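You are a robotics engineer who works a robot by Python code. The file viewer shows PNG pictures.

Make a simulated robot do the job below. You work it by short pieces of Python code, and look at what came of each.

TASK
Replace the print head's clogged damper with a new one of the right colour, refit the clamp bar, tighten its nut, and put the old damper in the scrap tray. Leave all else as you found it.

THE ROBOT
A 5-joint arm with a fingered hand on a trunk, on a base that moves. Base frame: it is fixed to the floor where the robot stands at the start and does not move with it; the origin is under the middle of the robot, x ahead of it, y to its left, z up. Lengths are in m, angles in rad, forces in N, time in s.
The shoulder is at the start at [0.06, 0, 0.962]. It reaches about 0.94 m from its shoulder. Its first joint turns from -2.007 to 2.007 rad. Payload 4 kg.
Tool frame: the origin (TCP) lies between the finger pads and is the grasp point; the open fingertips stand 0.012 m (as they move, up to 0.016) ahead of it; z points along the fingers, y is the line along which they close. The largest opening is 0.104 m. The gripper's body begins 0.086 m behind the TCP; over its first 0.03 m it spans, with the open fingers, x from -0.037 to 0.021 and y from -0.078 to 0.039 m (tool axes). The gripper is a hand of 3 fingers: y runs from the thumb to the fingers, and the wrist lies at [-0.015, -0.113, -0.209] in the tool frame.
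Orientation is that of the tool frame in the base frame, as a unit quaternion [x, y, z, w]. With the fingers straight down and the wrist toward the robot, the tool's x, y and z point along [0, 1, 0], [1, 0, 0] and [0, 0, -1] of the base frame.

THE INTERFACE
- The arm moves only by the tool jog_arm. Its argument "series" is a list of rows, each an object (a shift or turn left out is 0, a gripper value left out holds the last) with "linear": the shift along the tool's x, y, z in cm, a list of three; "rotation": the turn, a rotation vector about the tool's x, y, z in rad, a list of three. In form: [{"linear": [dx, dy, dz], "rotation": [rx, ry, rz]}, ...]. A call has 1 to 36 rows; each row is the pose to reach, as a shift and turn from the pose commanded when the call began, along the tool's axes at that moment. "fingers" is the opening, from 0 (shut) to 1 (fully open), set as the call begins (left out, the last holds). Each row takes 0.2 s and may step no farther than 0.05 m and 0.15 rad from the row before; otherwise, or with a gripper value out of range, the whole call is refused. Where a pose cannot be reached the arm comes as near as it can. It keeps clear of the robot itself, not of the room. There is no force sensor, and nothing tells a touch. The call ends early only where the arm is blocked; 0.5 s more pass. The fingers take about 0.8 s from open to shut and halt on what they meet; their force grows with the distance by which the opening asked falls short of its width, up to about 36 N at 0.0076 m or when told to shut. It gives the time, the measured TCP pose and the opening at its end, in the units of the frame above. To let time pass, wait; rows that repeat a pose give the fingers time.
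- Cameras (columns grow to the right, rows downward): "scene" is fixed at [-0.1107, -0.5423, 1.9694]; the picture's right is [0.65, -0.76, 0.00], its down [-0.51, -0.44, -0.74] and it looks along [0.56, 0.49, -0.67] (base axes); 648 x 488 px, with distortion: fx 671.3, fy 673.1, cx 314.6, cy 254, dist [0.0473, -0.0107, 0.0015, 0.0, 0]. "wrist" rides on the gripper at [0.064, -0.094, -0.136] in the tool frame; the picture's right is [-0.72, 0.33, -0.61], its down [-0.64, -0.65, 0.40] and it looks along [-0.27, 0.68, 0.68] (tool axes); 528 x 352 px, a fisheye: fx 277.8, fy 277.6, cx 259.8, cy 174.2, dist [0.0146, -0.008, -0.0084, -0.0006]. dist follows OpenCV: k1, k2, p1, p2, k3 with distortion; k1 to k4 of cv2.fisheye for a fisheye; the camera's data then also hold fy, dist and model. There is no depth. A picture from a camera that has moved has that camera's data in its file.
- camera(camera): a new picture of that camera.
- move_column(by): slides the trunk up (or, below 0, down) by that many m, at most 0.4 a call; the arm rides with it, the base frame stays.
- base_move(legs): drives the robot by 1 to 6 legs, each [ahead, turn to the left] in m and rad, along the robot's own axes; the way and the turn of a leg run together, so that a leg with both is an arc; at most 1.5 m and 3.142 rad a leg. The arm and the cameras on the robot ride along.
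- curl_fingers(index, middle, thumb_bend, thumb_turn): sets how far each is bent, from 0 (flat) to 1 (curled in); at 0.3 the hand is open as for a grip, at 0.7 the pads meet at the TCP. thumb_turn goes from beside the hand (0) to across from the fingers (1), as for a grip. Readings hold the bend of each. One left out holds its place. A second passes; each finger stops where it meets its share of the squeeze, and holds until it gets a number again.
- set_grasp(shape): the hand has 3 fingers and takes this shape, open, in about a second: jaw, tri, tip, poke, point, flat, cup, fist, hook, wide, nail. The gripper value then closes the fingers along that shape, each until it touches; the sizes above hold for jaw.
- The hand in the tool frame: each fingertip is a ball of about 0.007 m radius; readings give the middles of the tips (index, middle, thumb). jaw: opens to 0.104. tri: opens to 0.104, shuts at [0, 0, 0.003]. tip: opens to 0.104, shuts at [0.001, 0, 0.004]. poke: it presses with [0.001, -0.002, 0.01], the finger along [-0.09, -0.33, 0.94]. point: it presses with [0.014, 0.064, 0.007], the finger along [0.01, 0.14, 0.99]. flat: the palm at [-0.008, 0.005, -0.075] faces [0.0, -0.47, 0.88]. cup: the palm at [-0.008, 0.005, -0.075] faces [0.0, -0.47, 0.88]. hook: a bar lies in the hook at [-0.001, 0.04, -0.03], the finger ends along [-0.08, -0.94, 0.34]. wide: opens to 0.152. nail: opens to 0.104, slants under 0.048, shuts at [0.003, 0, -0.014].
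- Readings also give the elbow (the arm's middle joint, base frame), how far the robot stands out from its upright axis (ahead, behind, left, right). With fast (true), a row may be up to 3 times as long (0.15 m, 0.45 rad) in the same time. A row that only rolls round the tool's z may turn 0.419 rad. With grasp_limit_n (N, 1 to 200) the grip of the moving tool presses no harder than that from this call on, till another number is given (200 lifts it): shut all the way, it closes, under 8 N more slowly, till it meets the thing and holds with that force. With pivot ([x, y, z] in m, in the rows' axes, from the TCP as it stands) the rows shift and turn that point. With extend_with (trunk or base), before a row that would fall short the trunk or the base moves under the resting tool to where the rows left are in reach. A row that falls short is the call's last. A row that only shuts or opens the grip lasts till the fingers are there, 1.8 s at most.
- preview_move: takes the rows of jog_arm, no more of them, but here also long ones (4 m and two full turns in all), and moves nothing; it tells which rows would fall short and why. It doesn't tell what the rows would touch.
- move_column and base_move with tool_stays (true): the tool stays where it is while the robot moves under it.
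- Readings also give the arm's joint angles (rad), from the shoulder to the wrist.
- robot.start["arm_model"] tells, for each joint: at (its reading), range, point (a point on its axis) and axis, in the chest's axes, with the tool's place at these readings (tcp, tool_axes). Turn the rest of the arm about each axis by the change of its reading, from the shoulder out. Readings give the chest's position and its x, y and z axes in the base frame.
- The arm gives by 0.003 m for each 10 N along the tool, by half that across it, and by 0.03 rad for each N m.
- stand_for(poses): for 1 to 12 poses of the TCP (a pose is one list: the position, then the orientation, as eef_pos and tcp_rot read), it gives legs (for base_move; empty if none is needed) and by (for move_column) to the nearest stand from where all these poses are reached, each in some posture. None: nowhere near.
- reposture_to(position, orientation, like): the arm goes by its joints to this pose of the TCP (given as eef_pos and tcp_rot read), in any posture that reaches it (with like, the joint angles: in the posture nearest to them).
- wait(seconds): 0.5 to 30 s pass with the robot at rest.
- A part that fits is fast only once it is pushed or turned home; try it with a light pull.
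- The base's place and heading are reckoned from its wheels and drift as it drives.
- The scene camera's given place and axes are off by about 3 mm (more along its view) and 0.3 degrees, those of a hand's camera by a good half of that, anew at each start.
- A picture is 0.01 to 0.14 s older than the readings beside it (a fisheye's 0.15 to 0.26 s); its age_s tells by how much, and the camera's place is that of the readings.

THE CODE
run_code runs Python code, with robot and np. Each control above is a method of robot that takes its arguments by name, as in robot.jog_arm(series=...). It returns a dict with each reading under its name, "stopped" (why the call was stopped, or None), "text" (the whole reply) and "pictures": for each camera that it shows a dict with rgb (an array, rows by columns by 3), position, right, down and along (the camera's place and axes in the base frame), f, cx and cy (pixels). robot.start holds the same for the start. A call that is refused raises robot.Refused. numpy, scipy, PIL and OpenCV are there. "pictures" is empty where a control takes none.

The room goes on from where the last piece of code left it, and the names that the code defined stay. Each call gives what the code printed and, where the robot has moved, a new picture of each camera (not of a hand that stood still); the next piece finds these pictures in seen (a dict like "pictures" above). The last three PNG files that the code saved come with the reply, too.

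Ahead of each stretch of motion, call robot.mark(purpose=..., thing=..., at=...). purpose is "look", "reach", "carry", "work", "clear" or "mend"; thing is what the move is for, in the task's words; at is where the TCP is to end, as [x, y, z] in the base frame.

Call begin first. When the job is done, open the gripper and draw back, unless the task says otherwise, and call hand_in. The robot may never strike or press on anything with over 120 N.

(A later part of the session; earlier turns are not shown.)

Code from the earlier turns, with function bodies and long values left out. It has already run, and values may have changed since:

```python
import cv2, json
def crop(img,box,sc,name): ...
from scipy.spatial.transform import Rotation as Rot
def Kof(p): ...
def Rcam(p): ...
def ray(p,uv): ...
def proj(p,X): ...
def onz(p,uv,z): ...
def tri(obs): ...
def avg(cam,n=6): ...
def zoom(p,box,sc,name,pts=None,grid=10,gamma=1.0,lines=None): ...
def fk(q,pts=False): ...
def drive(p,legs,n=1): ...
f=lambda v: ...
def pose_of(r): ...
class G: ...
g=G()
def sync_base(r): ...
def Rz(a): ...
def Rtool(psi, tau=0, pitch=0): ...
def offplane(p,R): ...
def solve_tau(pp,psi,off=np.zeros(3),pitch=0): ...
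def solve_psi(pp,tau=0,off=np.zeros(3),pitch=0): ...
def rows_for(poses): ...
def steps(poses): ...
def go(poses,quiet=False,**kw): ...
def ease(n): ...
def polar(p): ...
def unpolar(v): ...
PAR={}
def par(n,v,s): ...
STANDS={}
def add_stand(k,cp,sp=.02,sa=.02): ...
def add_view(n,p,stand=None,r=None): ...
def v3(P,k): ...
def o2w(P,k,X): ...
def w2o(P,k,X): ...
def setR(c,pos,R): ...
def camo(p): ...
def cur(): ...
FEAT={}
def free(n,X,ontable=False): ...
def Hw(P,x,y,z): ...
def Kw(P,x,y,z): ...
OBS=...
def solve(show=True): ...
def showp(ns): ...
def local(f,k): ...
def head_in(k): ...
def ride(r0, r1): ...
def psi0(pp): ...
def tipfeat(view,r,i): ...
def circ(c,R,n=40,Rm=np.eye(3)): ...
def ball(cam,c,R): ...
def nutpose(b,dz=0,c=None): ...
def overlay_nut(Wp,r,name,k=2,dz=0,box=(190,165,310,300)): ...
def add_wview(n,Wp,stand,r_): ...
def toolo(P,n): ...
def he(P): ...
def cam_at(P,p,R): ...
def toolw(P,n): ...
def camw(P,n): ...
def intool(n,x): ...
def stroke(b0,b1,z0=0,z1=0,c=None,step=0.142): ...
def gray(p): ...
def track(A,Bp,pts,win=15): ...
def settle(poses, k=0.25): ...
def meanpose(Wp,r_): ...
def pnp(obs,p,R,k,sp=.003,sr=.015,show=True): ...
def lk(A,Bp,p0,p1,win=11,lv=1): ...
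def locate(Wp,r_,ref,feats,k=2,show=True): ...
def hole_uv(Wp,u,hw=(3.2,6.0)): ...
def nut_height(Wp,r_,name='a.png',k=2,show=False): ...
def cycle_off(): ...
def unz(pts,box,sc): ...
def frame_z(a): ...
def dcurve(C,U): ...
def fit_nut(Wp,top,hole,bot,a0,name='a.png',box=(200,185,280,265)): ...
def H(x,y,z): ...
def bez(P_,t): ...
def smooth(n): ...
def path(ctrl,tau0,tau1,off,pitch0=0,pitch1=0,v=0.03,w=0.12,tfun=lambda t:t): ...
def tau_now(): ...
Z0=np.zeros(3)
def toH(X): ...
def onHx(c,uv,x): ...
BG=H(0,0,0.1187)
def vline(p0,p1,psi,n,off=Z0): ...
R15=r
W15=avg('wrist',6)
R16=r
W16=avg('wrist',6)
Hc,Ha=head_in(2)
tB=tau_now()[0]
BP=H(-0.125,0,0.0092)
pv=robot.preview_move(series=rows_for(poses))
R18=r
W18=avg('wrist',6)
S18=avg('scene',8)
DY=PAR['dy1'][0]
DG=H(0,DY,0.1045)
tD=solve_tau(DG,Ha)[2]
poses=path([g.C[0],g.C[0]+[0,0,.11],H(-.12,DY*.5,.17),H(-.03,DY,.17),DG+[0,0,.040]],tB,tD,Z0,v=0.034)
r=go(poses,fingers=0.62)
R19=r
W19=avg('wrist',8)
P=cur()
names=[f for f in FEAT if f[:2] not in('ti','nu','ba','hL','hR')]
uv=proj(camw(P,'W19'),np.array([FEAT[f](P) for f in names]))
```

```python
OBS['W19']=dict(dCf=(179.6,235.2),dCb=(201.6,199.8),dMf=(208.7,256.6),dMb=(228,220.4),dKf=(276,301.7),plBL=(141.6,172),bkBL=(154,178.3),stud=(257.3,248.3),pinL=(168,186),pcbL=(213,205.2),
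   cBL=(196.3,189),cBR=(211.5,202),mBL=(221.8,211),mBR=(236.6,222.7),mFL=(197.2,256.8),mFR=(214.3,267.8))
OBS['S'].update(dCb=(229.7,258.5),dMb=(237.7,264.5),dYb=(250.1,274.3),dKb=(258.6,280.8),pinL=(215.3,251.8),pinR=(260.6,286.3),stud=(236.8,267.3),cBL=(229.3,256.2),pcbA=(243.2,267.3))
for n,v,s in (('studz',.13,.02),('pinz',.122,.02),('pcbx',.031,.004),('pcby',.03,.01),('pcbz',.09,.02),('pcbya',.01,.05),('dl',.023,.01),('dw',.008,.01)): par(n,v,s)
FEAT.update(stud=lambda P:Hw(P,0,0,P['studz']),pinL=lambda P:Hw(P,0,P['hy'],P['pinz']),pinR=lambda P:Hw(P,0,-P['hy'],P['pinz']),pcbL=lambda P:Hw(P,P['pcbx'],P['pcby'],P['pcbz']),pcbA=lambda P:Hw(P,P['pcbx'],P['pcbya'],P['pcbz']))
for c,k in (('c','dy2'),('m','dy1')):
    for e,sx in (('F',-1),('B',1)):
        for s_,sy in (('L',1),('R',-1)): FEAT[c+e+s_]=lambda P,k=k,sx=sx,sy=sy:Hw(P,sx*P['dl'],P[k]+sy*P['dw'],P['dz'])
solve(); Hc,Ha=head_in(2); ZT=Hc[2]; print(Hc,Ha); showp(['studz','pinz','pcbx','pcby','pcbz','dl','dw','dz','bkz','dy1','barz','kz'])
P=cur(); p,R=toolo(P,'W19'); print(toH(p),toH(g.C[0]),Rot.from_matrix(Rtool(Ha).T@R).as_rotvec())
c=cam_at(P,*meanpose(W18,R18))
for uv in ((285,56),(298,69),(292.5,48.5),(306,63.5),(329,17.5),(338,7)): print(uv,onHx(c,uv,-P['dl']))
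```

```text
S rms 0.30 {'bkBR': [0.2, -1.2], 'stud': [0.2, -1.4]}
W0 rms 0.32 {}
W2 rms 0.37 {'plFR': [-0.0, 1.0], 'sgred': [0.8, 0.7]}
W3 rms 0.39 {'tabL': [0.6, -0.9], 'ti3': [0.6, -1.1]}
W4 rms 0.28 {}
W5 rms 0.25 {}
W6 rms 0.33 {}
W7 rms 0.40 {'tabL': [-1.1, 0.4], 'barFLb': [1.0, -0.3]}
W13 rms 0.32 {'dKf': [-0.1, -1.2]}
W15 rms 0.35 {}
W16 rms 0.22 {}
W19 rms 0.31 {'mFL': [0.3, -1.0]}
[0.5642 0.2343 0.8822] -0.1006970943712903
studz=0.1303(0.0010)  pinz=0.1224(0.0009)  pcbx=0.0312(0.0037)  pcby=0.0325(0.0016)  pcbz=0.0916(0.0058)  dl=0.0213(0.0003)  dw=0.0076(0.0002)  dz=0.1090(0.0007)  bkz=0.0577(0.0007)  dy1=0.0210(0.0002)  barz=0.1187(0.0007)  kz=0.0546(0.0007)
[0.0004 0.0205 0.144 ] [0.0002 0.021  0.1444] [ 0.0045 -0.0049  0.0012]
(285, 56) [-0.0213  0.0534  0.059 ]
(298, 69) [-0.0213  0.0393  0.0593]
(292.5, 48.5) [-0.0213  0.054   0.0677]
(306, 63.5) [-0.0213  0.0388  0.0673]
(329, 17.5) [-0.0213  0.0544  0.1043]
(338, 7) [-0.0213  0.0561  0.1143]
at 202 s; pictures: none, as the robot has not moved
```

```python
DG=H(0,DY,0.1058)
poses=vline(g.C[0],DG,Ha,5)
r=go(poses,fingers=0.56); R20=r; W20=avg('wrist',6)
r=go([g.C],fingers=0,grasp_limit_n=18); R21=r; W21=avg('wrist',6)
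zoom(W20,(150,140,310,300),6,'a.png',gamma=.8); zoom(W21,(150,140,310,300),6,'b.png',gamma=.8)
```

```text
t 203.8 pos [0.5681 0.2555 0.9873] err mm [ 1.7461  0.2471 -0.7029] rot err [-0.0005  0.0069 -0.0012] open 0.0582 q [1.576, 0.284, 0.0, 1.616, 0.0, 0.604, -0.005] tips [[-0.0004, 0.0352, 0.0038], [-0.0093, -0.0042, -0.0472], [-0.0008, -0.0377, 0.0034]]
t 205.5 pos [0.5683 0.2554 0.9873] err mm [ 1.9461  0.1471 -0.7029] rot err [-0.0005  0.0069 -0.0012] open 0.0377 q [1.576, 0.283, 0.0, 1.616, 0.0, 0.602, -0.007] tips [[0.0003, 0.0247, 0.0044], [-0.0087, -0.0032, -0.0531], [0.0003, -0.0279, 0.0036]]
at 206 s; pictures: scene, wrist, a.png, b.png
```

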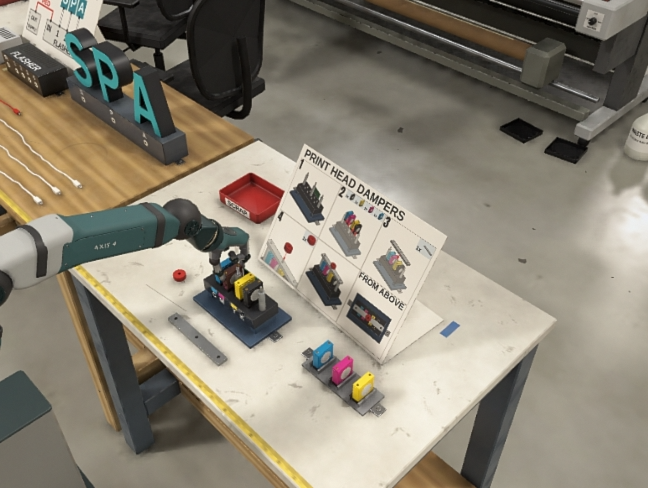

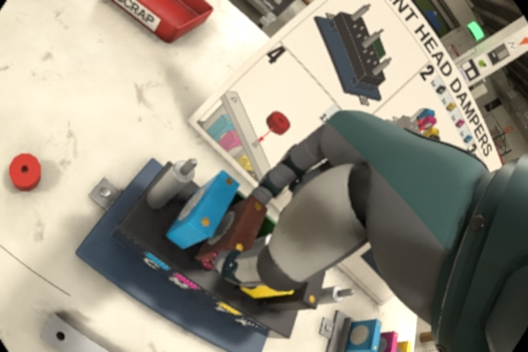

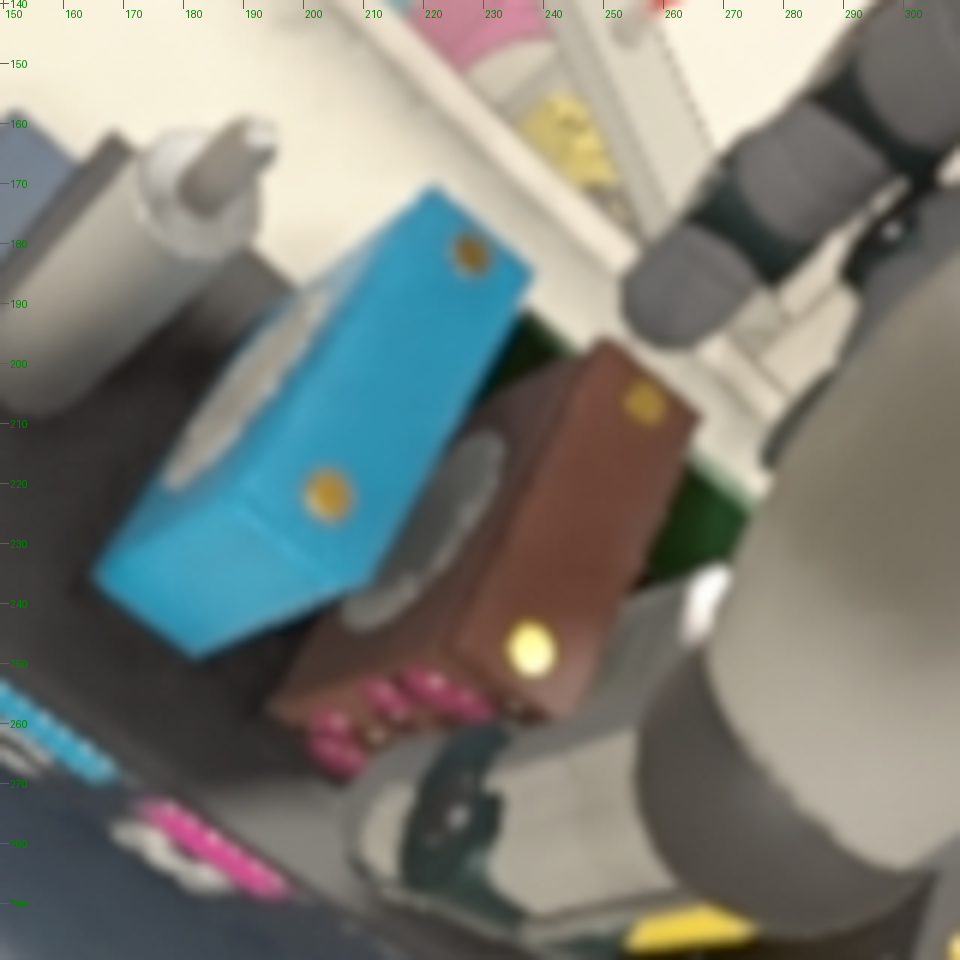

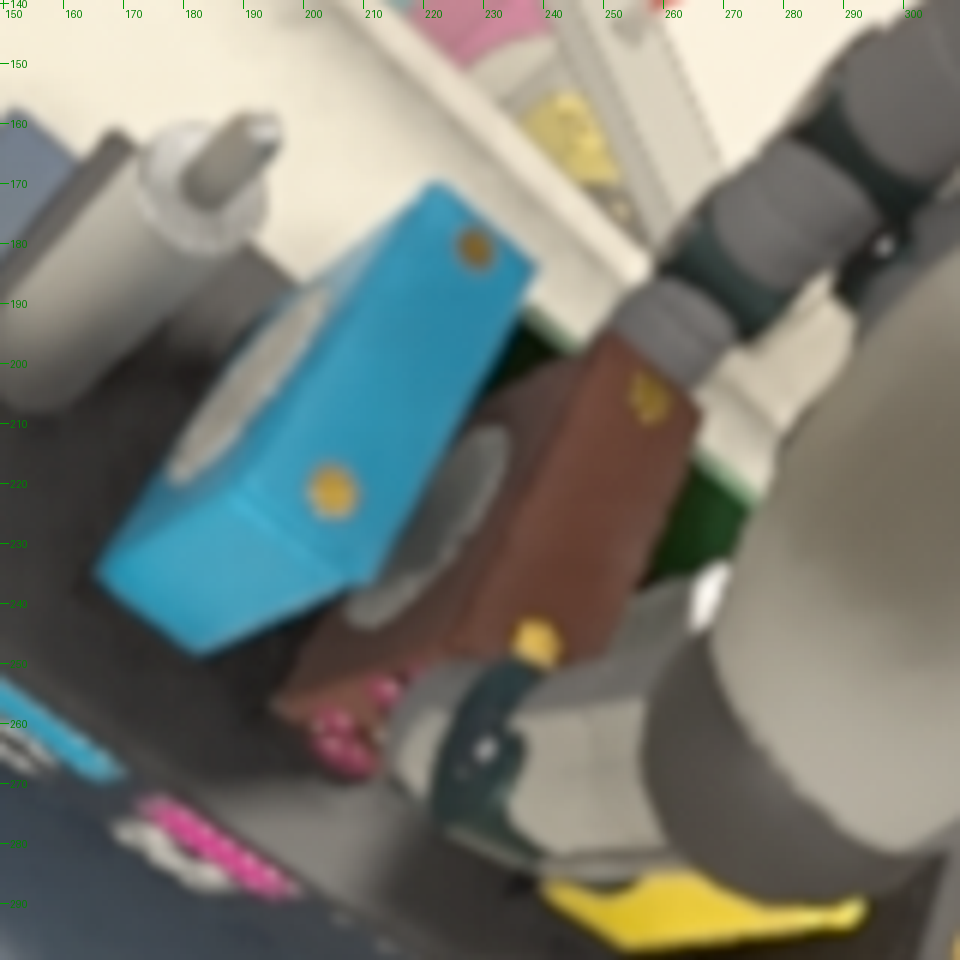

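```python
robot.mark(purpose='work',thing='clogged magenta damper: pull it out',at=(DG+[0,0,.03]).tolist())
poses=[solve_tau(DG+[0,0,dz],Ha)[:2] for dz in (.002,.005,.009,.014,.020,.025,.027)]
r=go(poses); R22=r; W22=avg('wrist',6); S22=avg('scene',4)
zoom(W22,(150,140,310,300),6,'a.png',gamma=.7); zoom(S22,(190,220,285,315),10,'b.png',gamma=.7)
```

```text
t 207.2 pos [0.5659 0.2541 1.015 ] err mm [-0.4539 -1.1529 -0.0029] rot err [ 0.0009  0.0054 -0.0012] open 0.0368 q [1.576, 0.265, 0.0, 1.564, 0.0, 0.674, -0.005] tips [[0.0003, 0.0247, 0.0044], [-0.0078, -0.0018, -0.0588], [0.0003, -0.0279, 0.0036]]
at 207 s; pictures: scene, wrist, a.png, b.png
```

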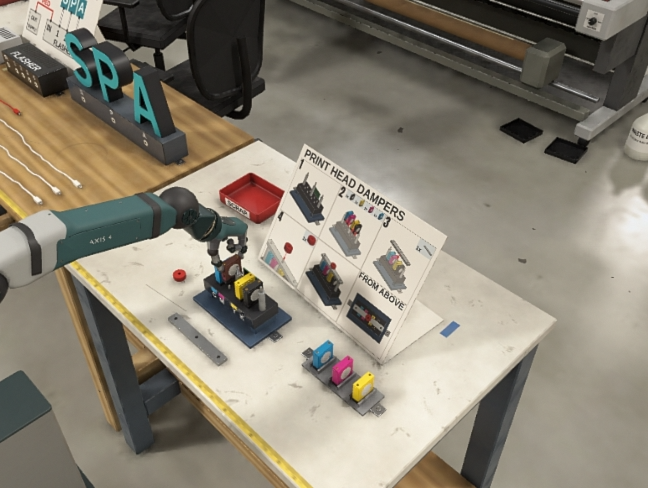

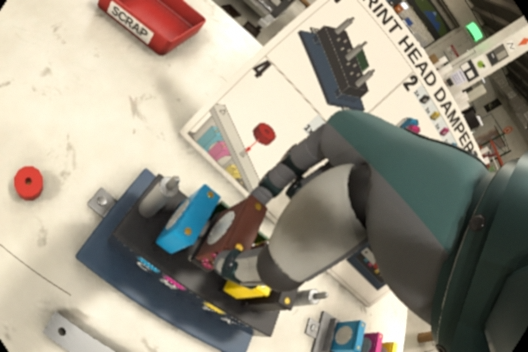

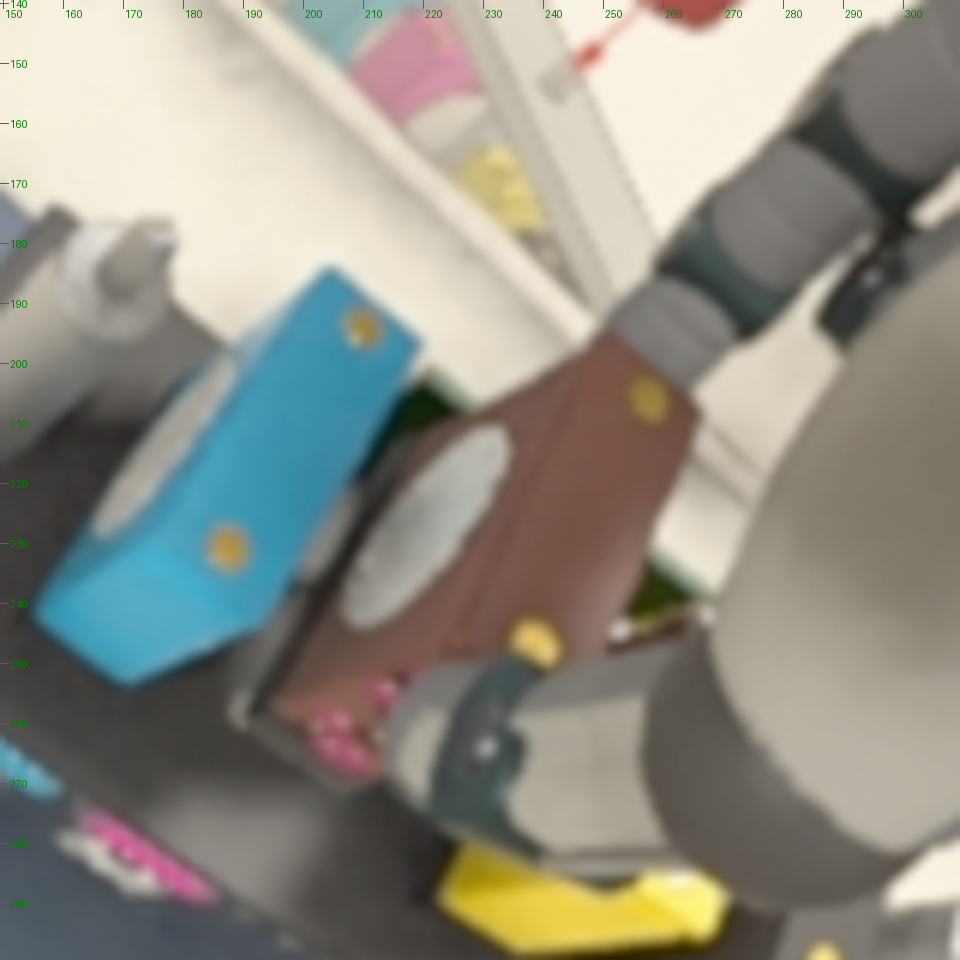

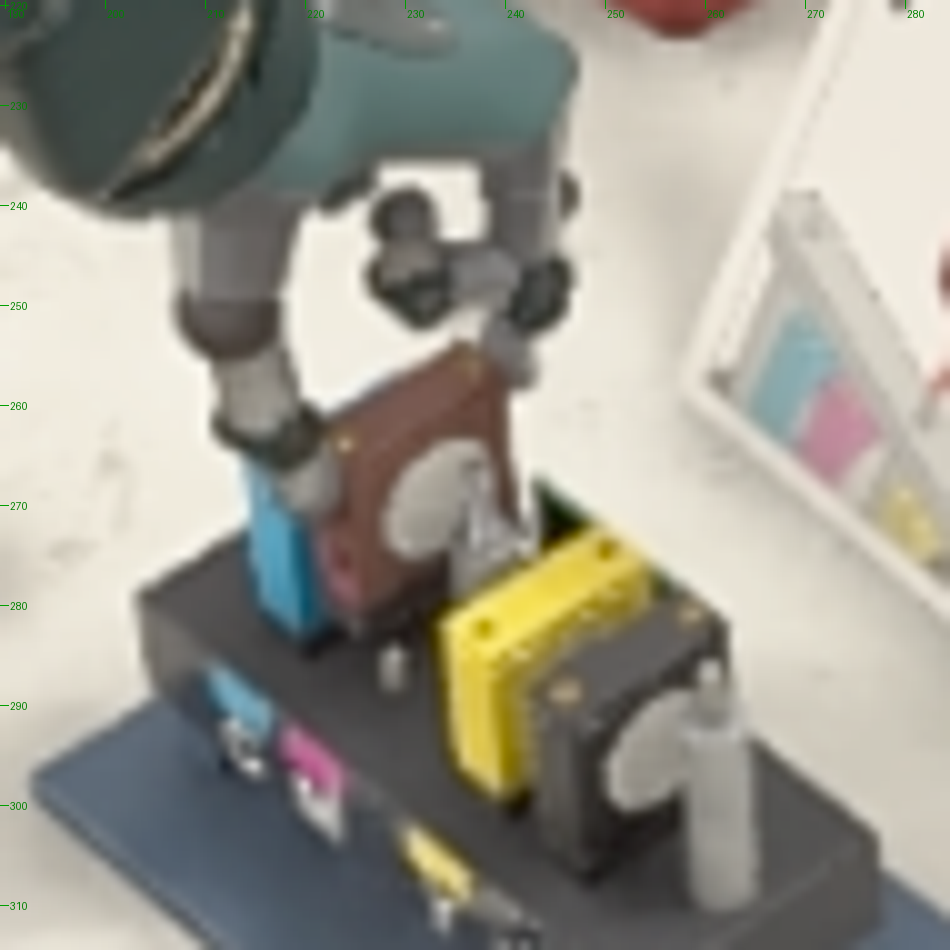

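```python
DP=H(0.05,0.29,0.0478)
robot.mark(purpose='carry',thing='old damper: stand it on the table until the last step',at=DP.tolist())
p0=g.C[0]
up=[solve_tau(p0+[0,0,dz],Ha)[:2] for dz in (.010,.028)]
ctrl=[p0+[0,0,.028],p0+[0,0,.10],H(0.01,.08,.225),H(.05,.30,.22),DP+[0,0,.08],DP]
ts=np.linspace(0,1,81); Q=[bez(ctrl,t) for t in ts]; s=np.r_[0,np.cumsum(np.linalg.norm(np.diff(Q,axis=0),axis=1))]
w=np.r_[.75,np.ones(10),.8,.45,.15]; u=np.cumsum(w)/w.sum()*s[-1]
poses=up+[solve_psi(bez(ctrl,t),tD*(1-t))[:2] for t in np.interp(u,s,ts)]
print(len(poses),steps(poses)); print(np.array([toH(p) for p,R in poses]))
pv=robot.preview_move(series=rows_for(poses)); print(pv['text'])
if 'every row is in reach' in pv['text']:
    r=go(poses); R23=r; W23=avg('wrist',4); S23=avg('scene',12)
    zoom(W23,(150,140,310,300),5,'a.png',gamma=.7); zoom(S23,(205,250,265,310),16,'b.png',gamma=.7)
```

```text
16 (np.float64(0.033125978873372146), 0.0517479289159323)
[[-0.      0.021   0.1428]
 [-0.      0.021   0.1608]
 [ 0.0007  0.0253  0.1851]
 [ 0.005   0.0493  0.2063]
 [ 0.0106  0.0811  0.2129]
 [ 0.0165  0.1137  0.213 ]
 [ 0.0224  0.1461  0.2091]
 [ 0.0283  0.1778  0.2017]
 [ 0.034   0.2085  0.1906]
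 [ 0.0394  0.2372  0.175 ]
 [ 0.0441  0.2619  0.1536]
 [ 0.0476  0.2796  0.1259]
 [ 0.0495  0.2882  0.0941]
 [ 0.05    0.29    0.0677]
 [ 0.05    0.29    0.0528]
 [ 0.05    0.29    0.0478]]
every row is in reach
fingertips at the last pose, as now bent (base frame): [[0.667, 0.525, 0.927], [0.644, 0.509, 0.99], [0.616, 0.509, 0.928]]
t 210.8 pos [0.643  0.5177 0.9313] err mm [-0.1381 -0.1222  1.2971] rot err [-0.0008  0.0056 -0.0002] open 0.0368 q [1.178, 0.653, 0.0, 1.213, 0.0, 0.635, 0.0] tips [[0.0003, 0.0247, 0.0044], [-0.0078, -0.0018, -0.0588], [0.0003, -0.0279, 0.0036]]
at 211 s; pictures: scene, wrist, a.png, b.png
```

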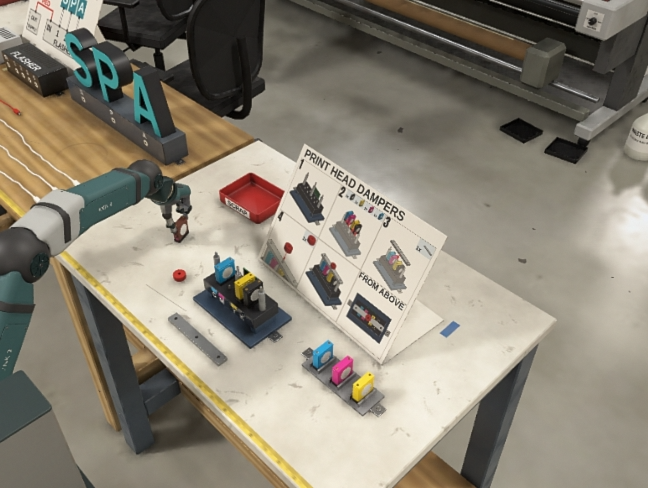

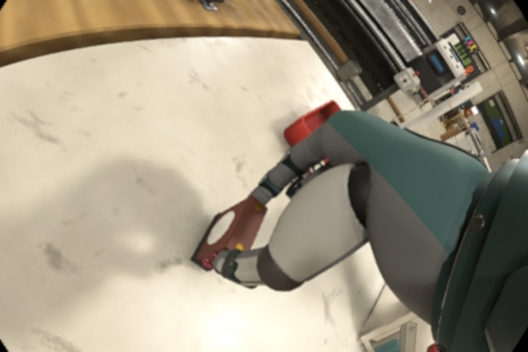

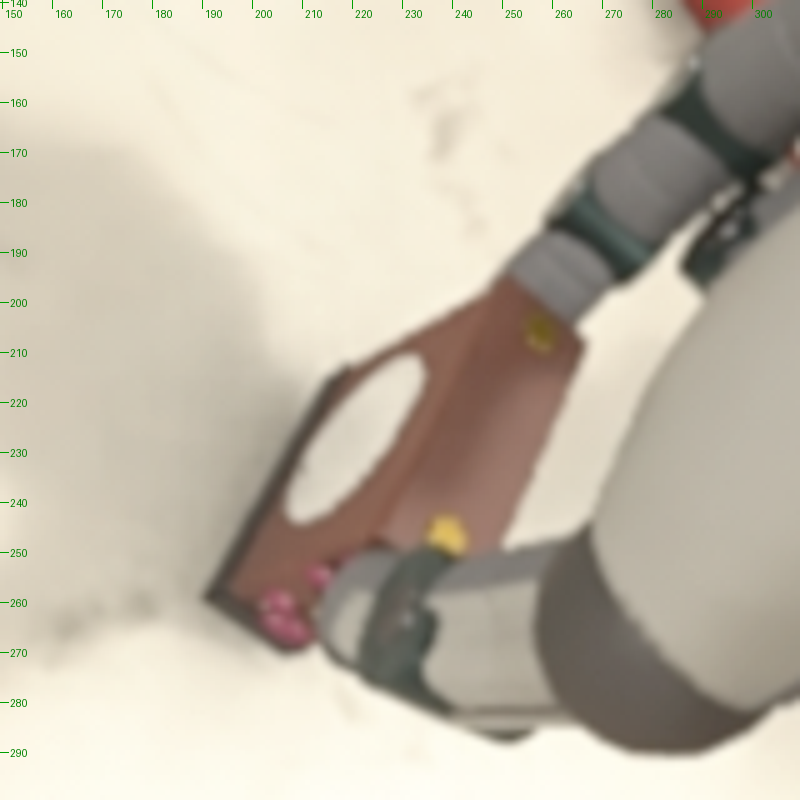

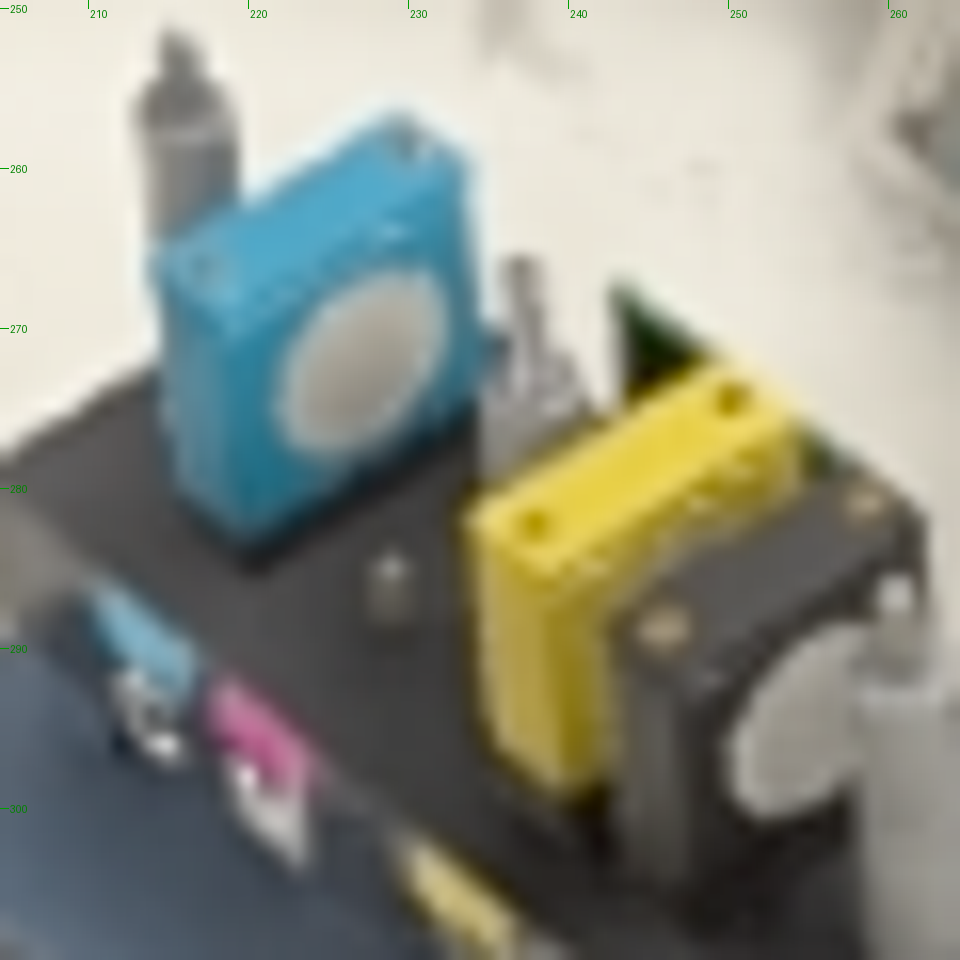

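```python
robot.mark(purpose='clear',thing='old damper',at=(g.C[0]+[0,0,.04]).tolist())
r=go([g.C],fingers=0.60); R24=r; W24=avg('wrist',4); OLD_POSE=g.C
P=cur(); KM=w2o(P,2,Kw(P,P['kMx'],P['kMy'],P['kz'])); KMh=toH(KM); dKa=P['Ka']-P['Ha']; print('spare in head frame',KMh,dKa,g.sd['Ka'])
robot.mark(purpose='reach',thing='new magenta damper',at=(KM-[0,0,.003]).tolist())
p0=g.C[0]; p1=H(KMh[0]-.004,DY,0.158)
poses=path([p0,p0+[0,0,.10],H(.04,.25,.18),H(.02,.08,.175),p1],0,0,Z0,v=0.038)
print(len(poses),steps(poses)); print(np.array([toH(p) for p,R in poses]))
r=go(poses); R25=r; W25=avg('wrist',8)
add_wview('W25',W25,2,R25); P=cur(); names=[f for f in FEAT if f[:2] not in('ti','nu','ba','hL','hR','dM') and f[0]!='m']; uv=proj(camw(P,'W25'),np.array([FEAT[f](P) for f in names]))
print({f:np.round(u,1).tolist() for f,u in zip(names,uv) if 0<u[0]<528 and 0<u[1]<352})
zoom(W25,(120,170,290,340),6,'a.png',pts=uv,gamma=.6)
```

```text
t 212.0 pos [0.6433 0.5175 0.9331] err mm [ 0.1619 -0.3222  3.0971] rot err [-0.0008  0.0056 -0.0002] open 0.063 q [1.178, 0.653, 0.0, 1.211, 0.0, 0.635, 0.0] tips [[-0.0004, 0.038, 0.0047], [-0.0078, -0.003, -0.048], [0.0004, -0.0393, 0.0025]]
spare in head frame [ 0.0188 -0.2894  0.0546] -0.0032565725574656423 0.006055269889161049
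12 (np.float64(0.03552712386721559), 0.05606413310172726)
[[0.0499 0.2896 0.0638]
 [0.049  0.2851 0.0936]
 [0.0462 0.2699 0.1253]
 [0.0419 0.2428 0.1475]
 [0.0371 0.21   0.16  ]
 [0.0325 0.1754 0.1664]
 [0.028  0.1402 0.1689]
 [0.0238 0.105  0.1688]
 [0.0198 0.0698 0.1664]
 [0.0168 0.0417 0.1626]
 [0.0153 0.0262 0.1594]
 [0.0148 0.021  0.158 ]]
t 215.0 pos [0.5818 0.253  1.0415] err mm [ 0.689  -0.7618  1.2971] rot err [-0.0013  0.0015 -0.0021] open 0.0632 q [1.576, 0.304, 0.0, 1.436, 0.0, 0.757, 0.002] tips [[-0.0004, 0.038, 0.0047], [-0.0082, -0.0025, -0.0466], [0.0004, -0.0393, 0.0025]]
{'plFL': [64.8, 274.1], 'plBL': [129.5, 187.9], 'plBR': [258.2, 283.3], 'bkFL': [95.9, 256.6], 'bkFR': [248.0, 349.2], 'bkBL': [139.6, 197.2], 'bkBR': [269.4, 291.3], 'tabL': [88.6, 220.3], 'tabR': [248.8, 328.0], 'ktL': [295.4, 337.2], 'dCf': [160.7, 257.9], 'dCb': [183.0, 221.5], 'dYf': [234.0, 305.5], 'dYb': [249.0, 269.4], 'dKf': [258.3, 319.3], 'dKb': [271.0, 284.1], 'kCb': [344.4, 335.1], 'kMb': [364.0, 345.8], 'tape': [373.2, 246.5], 'signc': [367.7, 236.0], 'spot': [397.6, 254.8], 'spot2': [384.6, 320.4], 'scr2': [61.5, 309.0], 'stain': [52.8, 195.8], 'tcor': [401.8, 217.7], 'sgBL': [162.4, 149.8], 'lab1': [96.2, 17.5], 'lab2': [133.0, 61.2], 'sgred': [244.3, 151.6], 'stud': [236.7, 270.1], 'pinL': [148.0, 210.9], 'pinR': [297.3, 313.4], 'pcbL': [196.2, 224.6], 'pcbA': [206.3, 232.2], 'cFL': [148.9, 256.4], 'cFR': [166.5, 268.8], 'cBL': [177.9, 211.3], 'cBR': [193.3, 223.2]}
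at 215 s; pictures: scene, wrist, a.png
```

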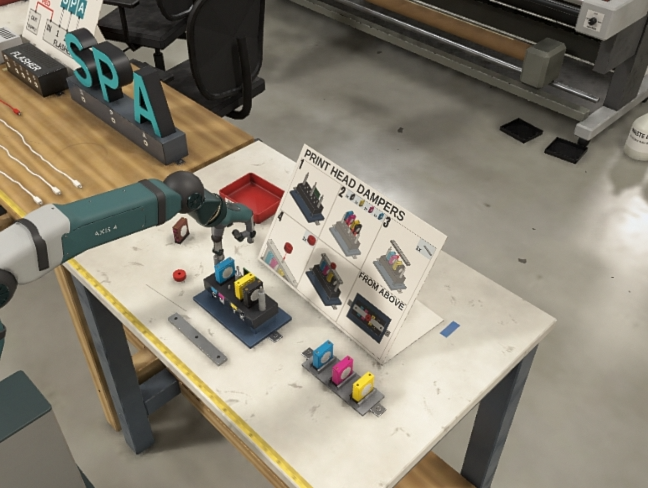

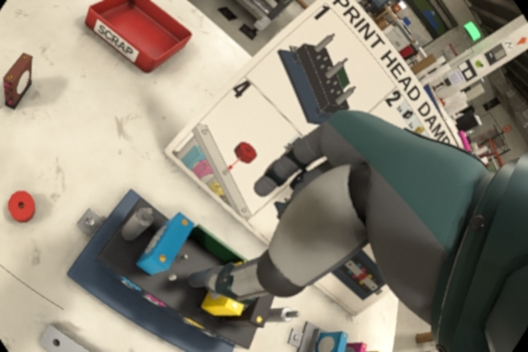

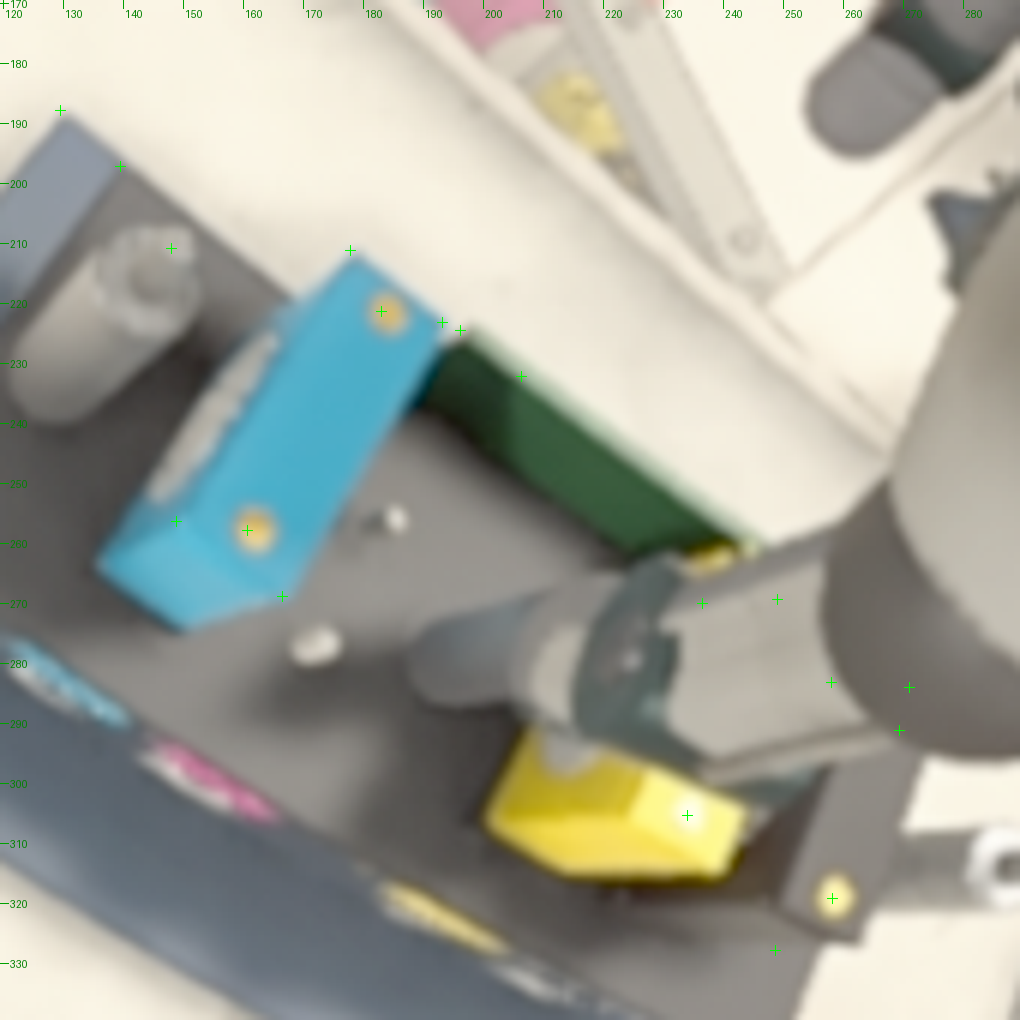

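```python
OBS['W25']=dict(dCf=(161.8,257.9),dCb=(184,221.8),dYf=(234.5,305.5),dKf=(258.5,319.2),plBL=(130.5,188),bkBL=(140.3,196.8),cBL=(178.7,211.3),cBR=(194.2,223.5),sgBL=(163.3,150),sgred=(245,151.8),spF=(173.8,276.4),spB=(185.3,255.9))
OBS['S']['spF']=(228.9,285.0)
for n,v,s in (('spxF',-.012,.01),('spxB',.012,.01),('spz',.065,.005),('spy',0,.002)): par(n,v,s)
FEAT.update(spF=lambda P:Hw(P,P['spxF'],P['dy1']+P['spy'],P['spz']),spB=lambda P:Hw(P,P['spxB'],P['dy1']+P['spy'],P['spz']))
solve(); showp(['spxF','spxB','spz','spy','bkz']); Hc,Ha=head_in(2); HC2,HA2=Hc.copy(),Ha
P=cur(); KM=w2o(P,2,Kw(P,P['kMx'],P['kMy'],P['kz'])); KMh=toH(KM); dist=KMh[1]-DY; print(dist)
r0=g.r; r=robot.base_move(legs=[[float(dist),0]]); print(r['text']); ride(r0,r); g.r=r; print(g.C[0]-pose_of(r)[0])
R26=r; W26=avg('wrist',8); S26=avg('scene',4)
add_stand(3,r['chest position'])
for k in 'xya': PAR['st3'+k][0]=PAR['st2'+k][0]
PAR['st3x'][0],PAR['st3y'][0]=(o2w(P,2,STANDS[3])-STANDS[3])[:2]
add_wview('W26',W26,3,R26); P=cur(); names=[f for f in FEAT if f[:2] not in('ti','nu','ba','hL','hR','dM') and f[0]!='m']; uv=proj(camw(P,'W26'),np.array([FEAT[f](P) for f in names]))
print({f:np.round(u,1).tolist() for f,u in zip(names,uv) if 0<u[0]<528 and 0<u[1]<352})
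zoom(W26,(80,190,270,352),5.5,'a.png',pts=uv,gamma=1)
```

```text
S rms 0.30 {'bkBR': [0.3, -1.1], 'stud': [0.2, -1.4]}
W0 rms 0.31 {}
W2 rms 0.36 {'plFR': [-0.1, 1.0], 'sgred': [0.9, 0.7]}
W3 rms 0.38 {'tabL': [0.6, -0.9], 'ti3': [0.6, -1.1]}
W4 rms 0.28 {}
W5 rms 0.25 {}
W6 rms 0.33 {}
W7 rms 0.40 {'tabL': [-1.0, 0.4], 'barFLb': [1.0, -0.3]}
W13 rms 0.32 {'dKf': [-0.1, -1.2]}
W15 rms 0.36 {}
W16 rms 0.24 {}
W19 rms 0.31 {'mFL': [0.2, -1.0]}
W25 rms 0.15 {}
spxF=-0.0110(0.0006)  spxB=0.0113(0.0007)  spz=0.0672(0.0012)  spy=0.0001(0.0004)  bkz=0.0576(0.0007)
-0.31046918186848316
time_s: 217.4
eef_pos: [0.5492, -0.0537, 1.0419]
tcp_rot: [0.742, 0.67, -0.001, -0.001]
opening: 0.0632
shape: tip
bend: [0.46, 0.93, 0.45, 1.0]
fingertips: [[-0.0004, 0.038, 0.0047], [-0.0082, -0.0025, -0.0466], [0.0004, -0.0393, 0.0025]]
joint angles: [1.578, 0.302, 0.0, 1.44, 0.0, 0.756, 0.0]
elbow: [0.0792, -0.0219, 1.2758]
trunk travel left (down, up): [-0.475, 0.515]
robot x, y, heading: [-0.0579, -0.069, 1.479]
stands out: [0.286, 0.286, 0.326, 0.662]
chest position: [-0.0601, -0.068, 0.9623]
chest axes: [[0.0946, 0.9955, 0.0003], [-0.9955, 0.0946, 0.0001], [0.0, -0.0003, 1.0]]
[-0.0003  0.0012 -0.0025]
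{'plBR': [63.4, 124.7], 'bkBR': [39.9, 101.0], 'tabR': [34.5, 166.2], 'ktL': [96.9, 203.2], 'ktR': [233.4, 303.0], 'dKb': [6.5, 51.2], 'kCf': [128.4, 229.0], 'kCb': [148.7, 201.9], 'kMf': [177.0, 266.0], 'kMb': [193.5, 237.6], 'kYf': [222.7, 296.1], 'kYb': [235.6, 267.9], 'tape': [277.5, 154.0], 'signc': [269.2, 140.2], 'spot': [325.4, 179.8], 'spot2': [287.5, 248.9], 'spot3': [273.8, 327.7], 'tcor': [340.6, 146.5], 'sgBL': [26.1, 18.7], 'sgred': [75.1, 0.2], 'pinR': [4.3, 66.7]}
at 217 s; pictures: scene, wrist, a.png
```

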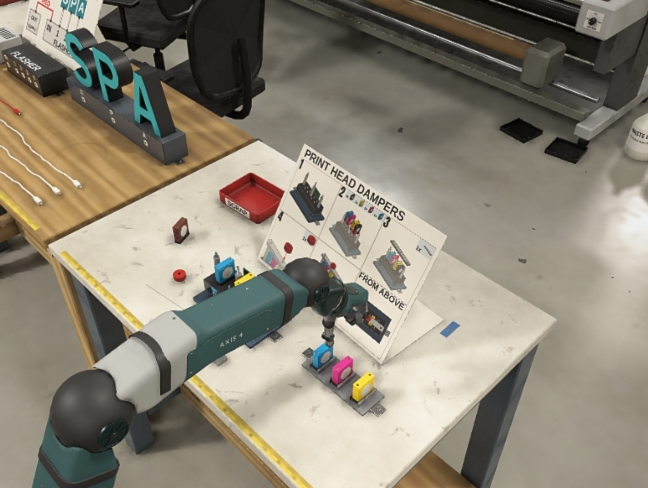

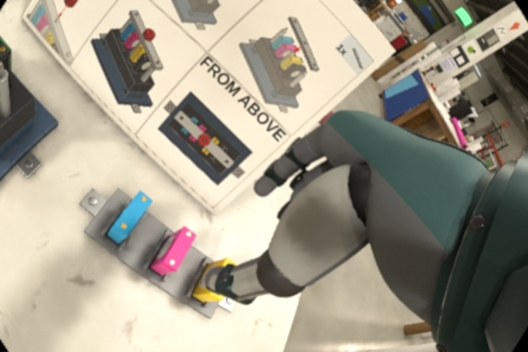

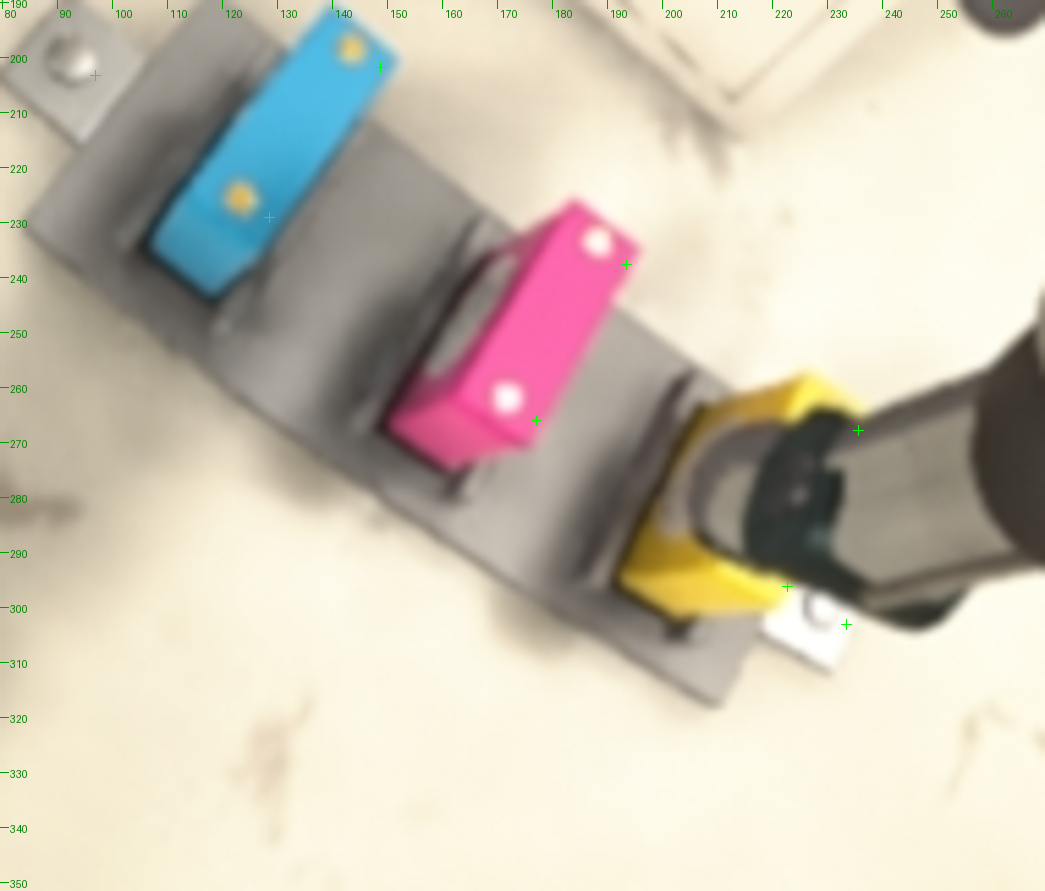

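```python
par('kMa',0,.02)
def KMw(P,x,y,z=0): return Kw(P,P['kMx'],P['kMy'],P['kz']+z)+Rz(P['Ka']+P['kMa'])@[x,y,0]
FEAT.update(kMf=lambda P:KMw(P,-P['bx'],0),kMb=lambda P:KMw(P,P['bx'],0),kBL=lambda P:KMw(P,P['dl'],P['dw']),kBR=lambda P:KMw(P,P['dl'],-P['dw']),kFL=lambda P:KMw(P,-P['dl'],P['dw']),kFR=lambda P:KMw(P,-P['dl'],-P['dw']))
OBS['W26']=dict(ktL=(92.5,200.8),ktR=(229,300.3),kCf=(123.3,225.6),kCb=(143.3,198.4),kMf=(171.7,262),kMb=(188.2,233.5),kBL=(184,225.3),kBR=(196.6,235),kFR=(176.5,271.3),tabR=(30.3,163.8),plBR=(59.5,122))
solve(); 
def spare(k):
    P=cur(); return w2o(P,k,KMw(P,0,0)),P['Ka']+P['kMa']-P['st%da'%k]
KM,Ka=spare(3); print(KM,Ka); showp(['kMa','Ka','Ha','kz','kMx','kMy'])
GZ=0.1090-0.1058
KG=KM-[0,0,GZ]; print('tilt needed',np.degrees(solve_tau(KG,Ka)[2]),'shoulder',Rz(-Ka)@(g.sh-KM))
P=cur(); p,R=toolo(P,'W26'); print('meas-cmd',p-g.C[0],Rot.from_matrix(R@g.C[1].T).as_rotvec())
```

```text
S rms 0.30 {'bkBR': [0.3, -1.1], 'stud': [0.2, -1.4]}
W0 rms 0.33 {}
W2 rms 0.37 {'plFR': [-0.1, 1.0], 'sgred': [0.9, 0.7]}
W3 rms 0.38 {'tabL': [0.6, -0.8], 'ti3': [0.6, -1.1]}
W4 rms 0.29 {}
W5 rms 0.25 {}
W6 rms 0.34 {'tabL': [-1.0, -0.2]}
W7 rms 0.41 {'tabL': [-1.1, 0.4], 'barFLb': [1.0, -0.3]}
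W13 rms 0.32 {'dKf': [-0.1, -1.2]}
W15 rms 0.36 {}
W16 rms 0.24 {}
W19 rms 0.31 {}
W25 rms 0.15 {}
W26 rms 0.22 {}
[ 0.5544 -0.0495  0.9367] -0.09092593067508589
kMa=0.0064(0.0111)  Ka=-0.0883(0.0053)  Ha=-0.0853(0.0039)  kz=0.0548(0.0006)  kMx=-0.0003(0.0005)  kMy=0.0000(0.0004)
tilt needed -0.05619564852990741 shoulder [-0.61   -0.0142  0.0256]
meas-cmd [ 0.0006 -0.0014  0.0026] [-0.0002  0.0021 -0.0021]
at 217 s; pictures: none, as the robot has not moved
```

```python
g.C=(np.array([g.C[0][0]+.0003,g.C[0][1]-.001,1.0402]),g.C[1])
poses=[solve_tau(bez([g.C[0],KG+[0,0,.07],KG+[0,0,.028]],t),Ka)[:2] for t in smooth(6)]; print(steps(poses))
r=go(poses,fingers=0.57); R27=r; W27=avg('wrist',8)
add_wview('W27',W27,3,R27); P=cur(); names=['ktL','ktR','kCf','kCb','kMf','kMb','kYf','kYb','kBL','kBR','kFL','kFR','tabR','plBR']; uv=proj(camw(P,'W27'),np.array([FEAT[f](P) for f in names]))
print({f:np.round(u,1).tolist() for f,u in zip(names,uv)})
zoom(W27,(90,130,290,320),5,'a.png',pts=uv,gamma=1)
```

```text
(np.float64(0.021302823614723427), 0.009854450819285668)
t 218.8 pos [ 0.5543 -0.0482  0.964 ] err mm [-0.0738  1.2701  2.4798] rot err [ 0.0011  0.0027 -0.0025] open 0.0592 q [1.569, 0.356, 0.0, 1.588, 0.0, 0.555, 0.0] tips [[0.0005, 0.036, 0.0044], [-0.0075, -0.0042, -0.0466], [-0.0002, -0.038, 0.0027]]
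{'ktL': [106.1, 177.4], 'ktR': [274.3, 303.1], 'kCf': [151.8, 205.6], 'kCb': [178.3, 171.1], 'kMf': [216.9, 256.0], 'kMb': [235.6, 218.8], 'kYf': [273.5, 294.6], 'kYb': [286.2, 258.1], 'kBL': [230.2, 208.3], 'kBR': [245.3, 220.4], 'kFL': [205.4, 254.9], 'kFR': [223.1, 267.3], 'tabR': [27.6, 129.0], 'plBR': [67.4, 81.8]}
at 219 s; pictures: scene, wrist, a.png
```

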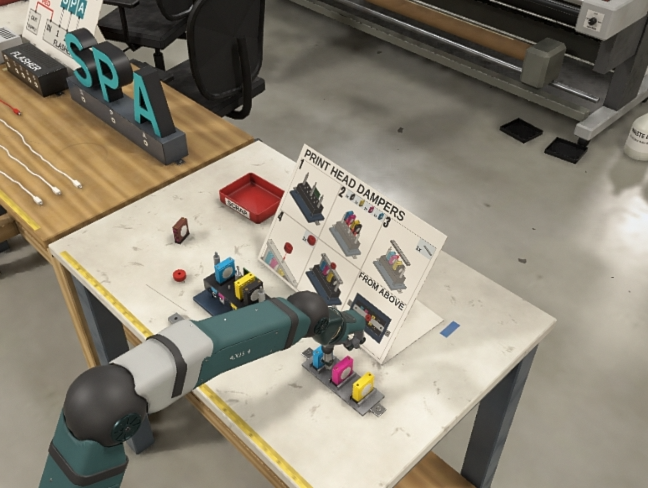

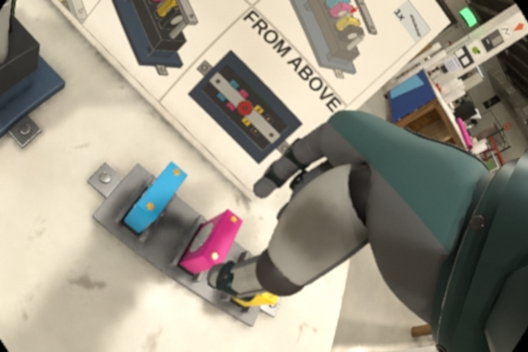

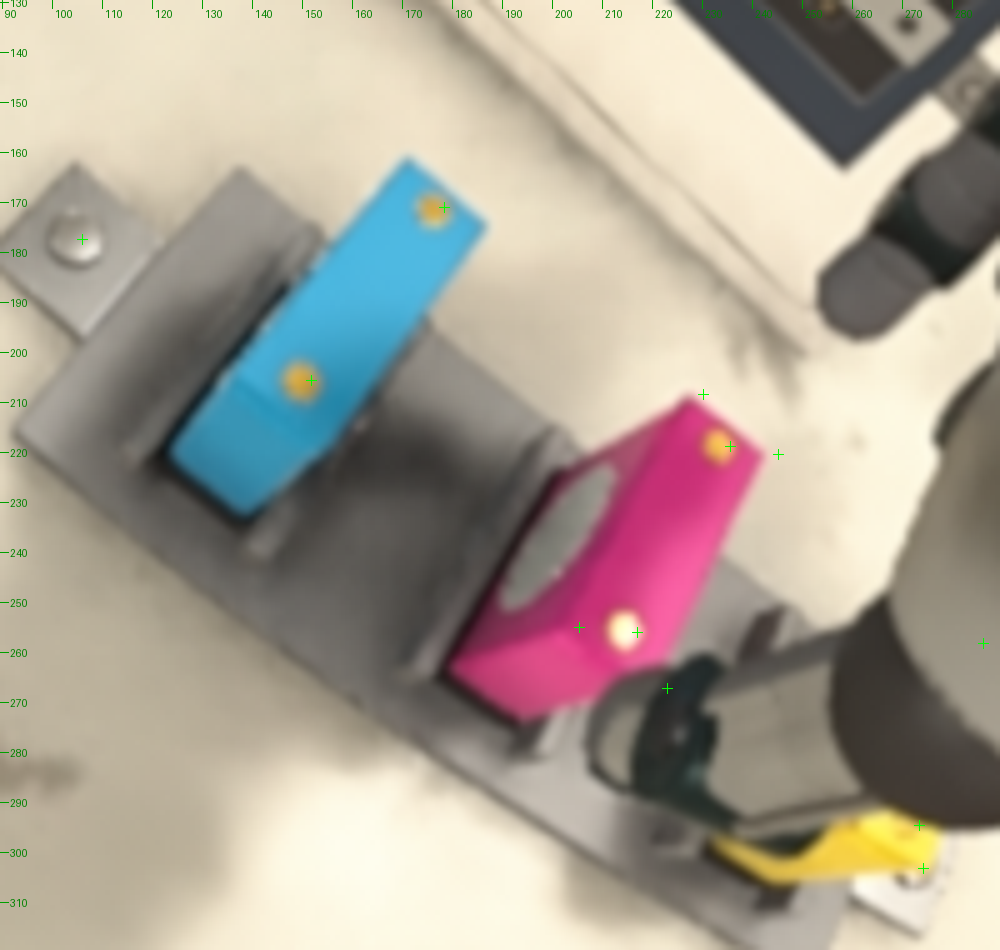

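```python
OBS['W27']=dict(ktL=(104.6,177.3),kCf=(149.8,205.7),kCb=(176.2,171.3),kMf=(214.4,255.6),kMb=(233.2,218.6),kBL=(227.5,208.3),kBR=(242.8,220.4),tabR=(25.8,129.3))
PAR['W27p2'][2]=.002
solve(False); KM,Ka=spare(3); print(KM,Ka); P=cur(); p,R=toolo(P,'W27'); print('meas-cmd',p-g.C[0],Rot.from_matrix(R@g.C[1].T).as_rotvec())
KG=KM-[0,0,GZ+.0005]-Rz(Ka)@[0,0,0]
poses=vline(g.C[0],KG,Ka,4)
r=go(poses); R28=r; W28=avg('wrist',8)
def blob(Wp,u,rad=5.5,ch=None):
    # centroid of a brass dot: more green-minus-blue than its surround
    a=Wp['rgb'].astype(np.float32); m=a[...,1]-a[...,2]*0.6 if ch is None else ch(a); m=np.ascontiguousarray(m); u=np.array(u,float)
    gx,gy=np.meshgrid(np.linspace(-rad,rad,31),np.linspace(-rad,rad,31)); ins=np.hypot(gx,gy)<=rad
    for i in range(6):
        v=cv2.remap(m,(gx+u[0]).astype(np.float32),(gy+u[1]).astype(np.float32),cv2.INTER_CUBIC); lo=np.percentile(v[ins],20); hi=np.percentile(v[ins],92)
        w=np.clip((v-lo)/(hi-lo)*2.5-.75,0,1)*ins; u=u+[(w*gx).sum()/w.sum(),(w*gy).sum()/w.sum()]
    return u
grn=lambda a:a[...,1]
for Wp in (W20,W21,W22,W28): print(blob(Wp,(238,247.6),6,grn),blob(Wp,(257,206.5),5,grn))
zoom(W28,(150,140,310,300),6,'a.png')
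```

```text
[ 0.5543 -0.0488  0.9366] -0.08984300457333422
meas-cmd [0.0001 0.0008 0.0033] [ 0.0011  0.0017 -0.0016]
t 219.9 pos [ 0.5536 -0.0476  0.9345] err mm [-0.6672  1.1925  1.6351] rot err [ 0.0011  0.0027 -0.0036] open 0.0592 q [1.569, 0.379, 0.0, 1.641, 0.0, 0.482, 0.0] tips [[0.0005, 0.036, 0.0044], [-0.0075, -0.0042, -0.0466], [-0.0002, -0.038, 0.0027]]
[238.2165 248.0718] [262.2693 201.1488]
[238.8808 246.8096] [257.5148 206.254 ]
[239.0525 246.703 ] [257.7018 206.2362]
[236.9359 245.7429] [261.5306 200.191 ]
at 220 s; pictures: scene, wrist, a.png
```

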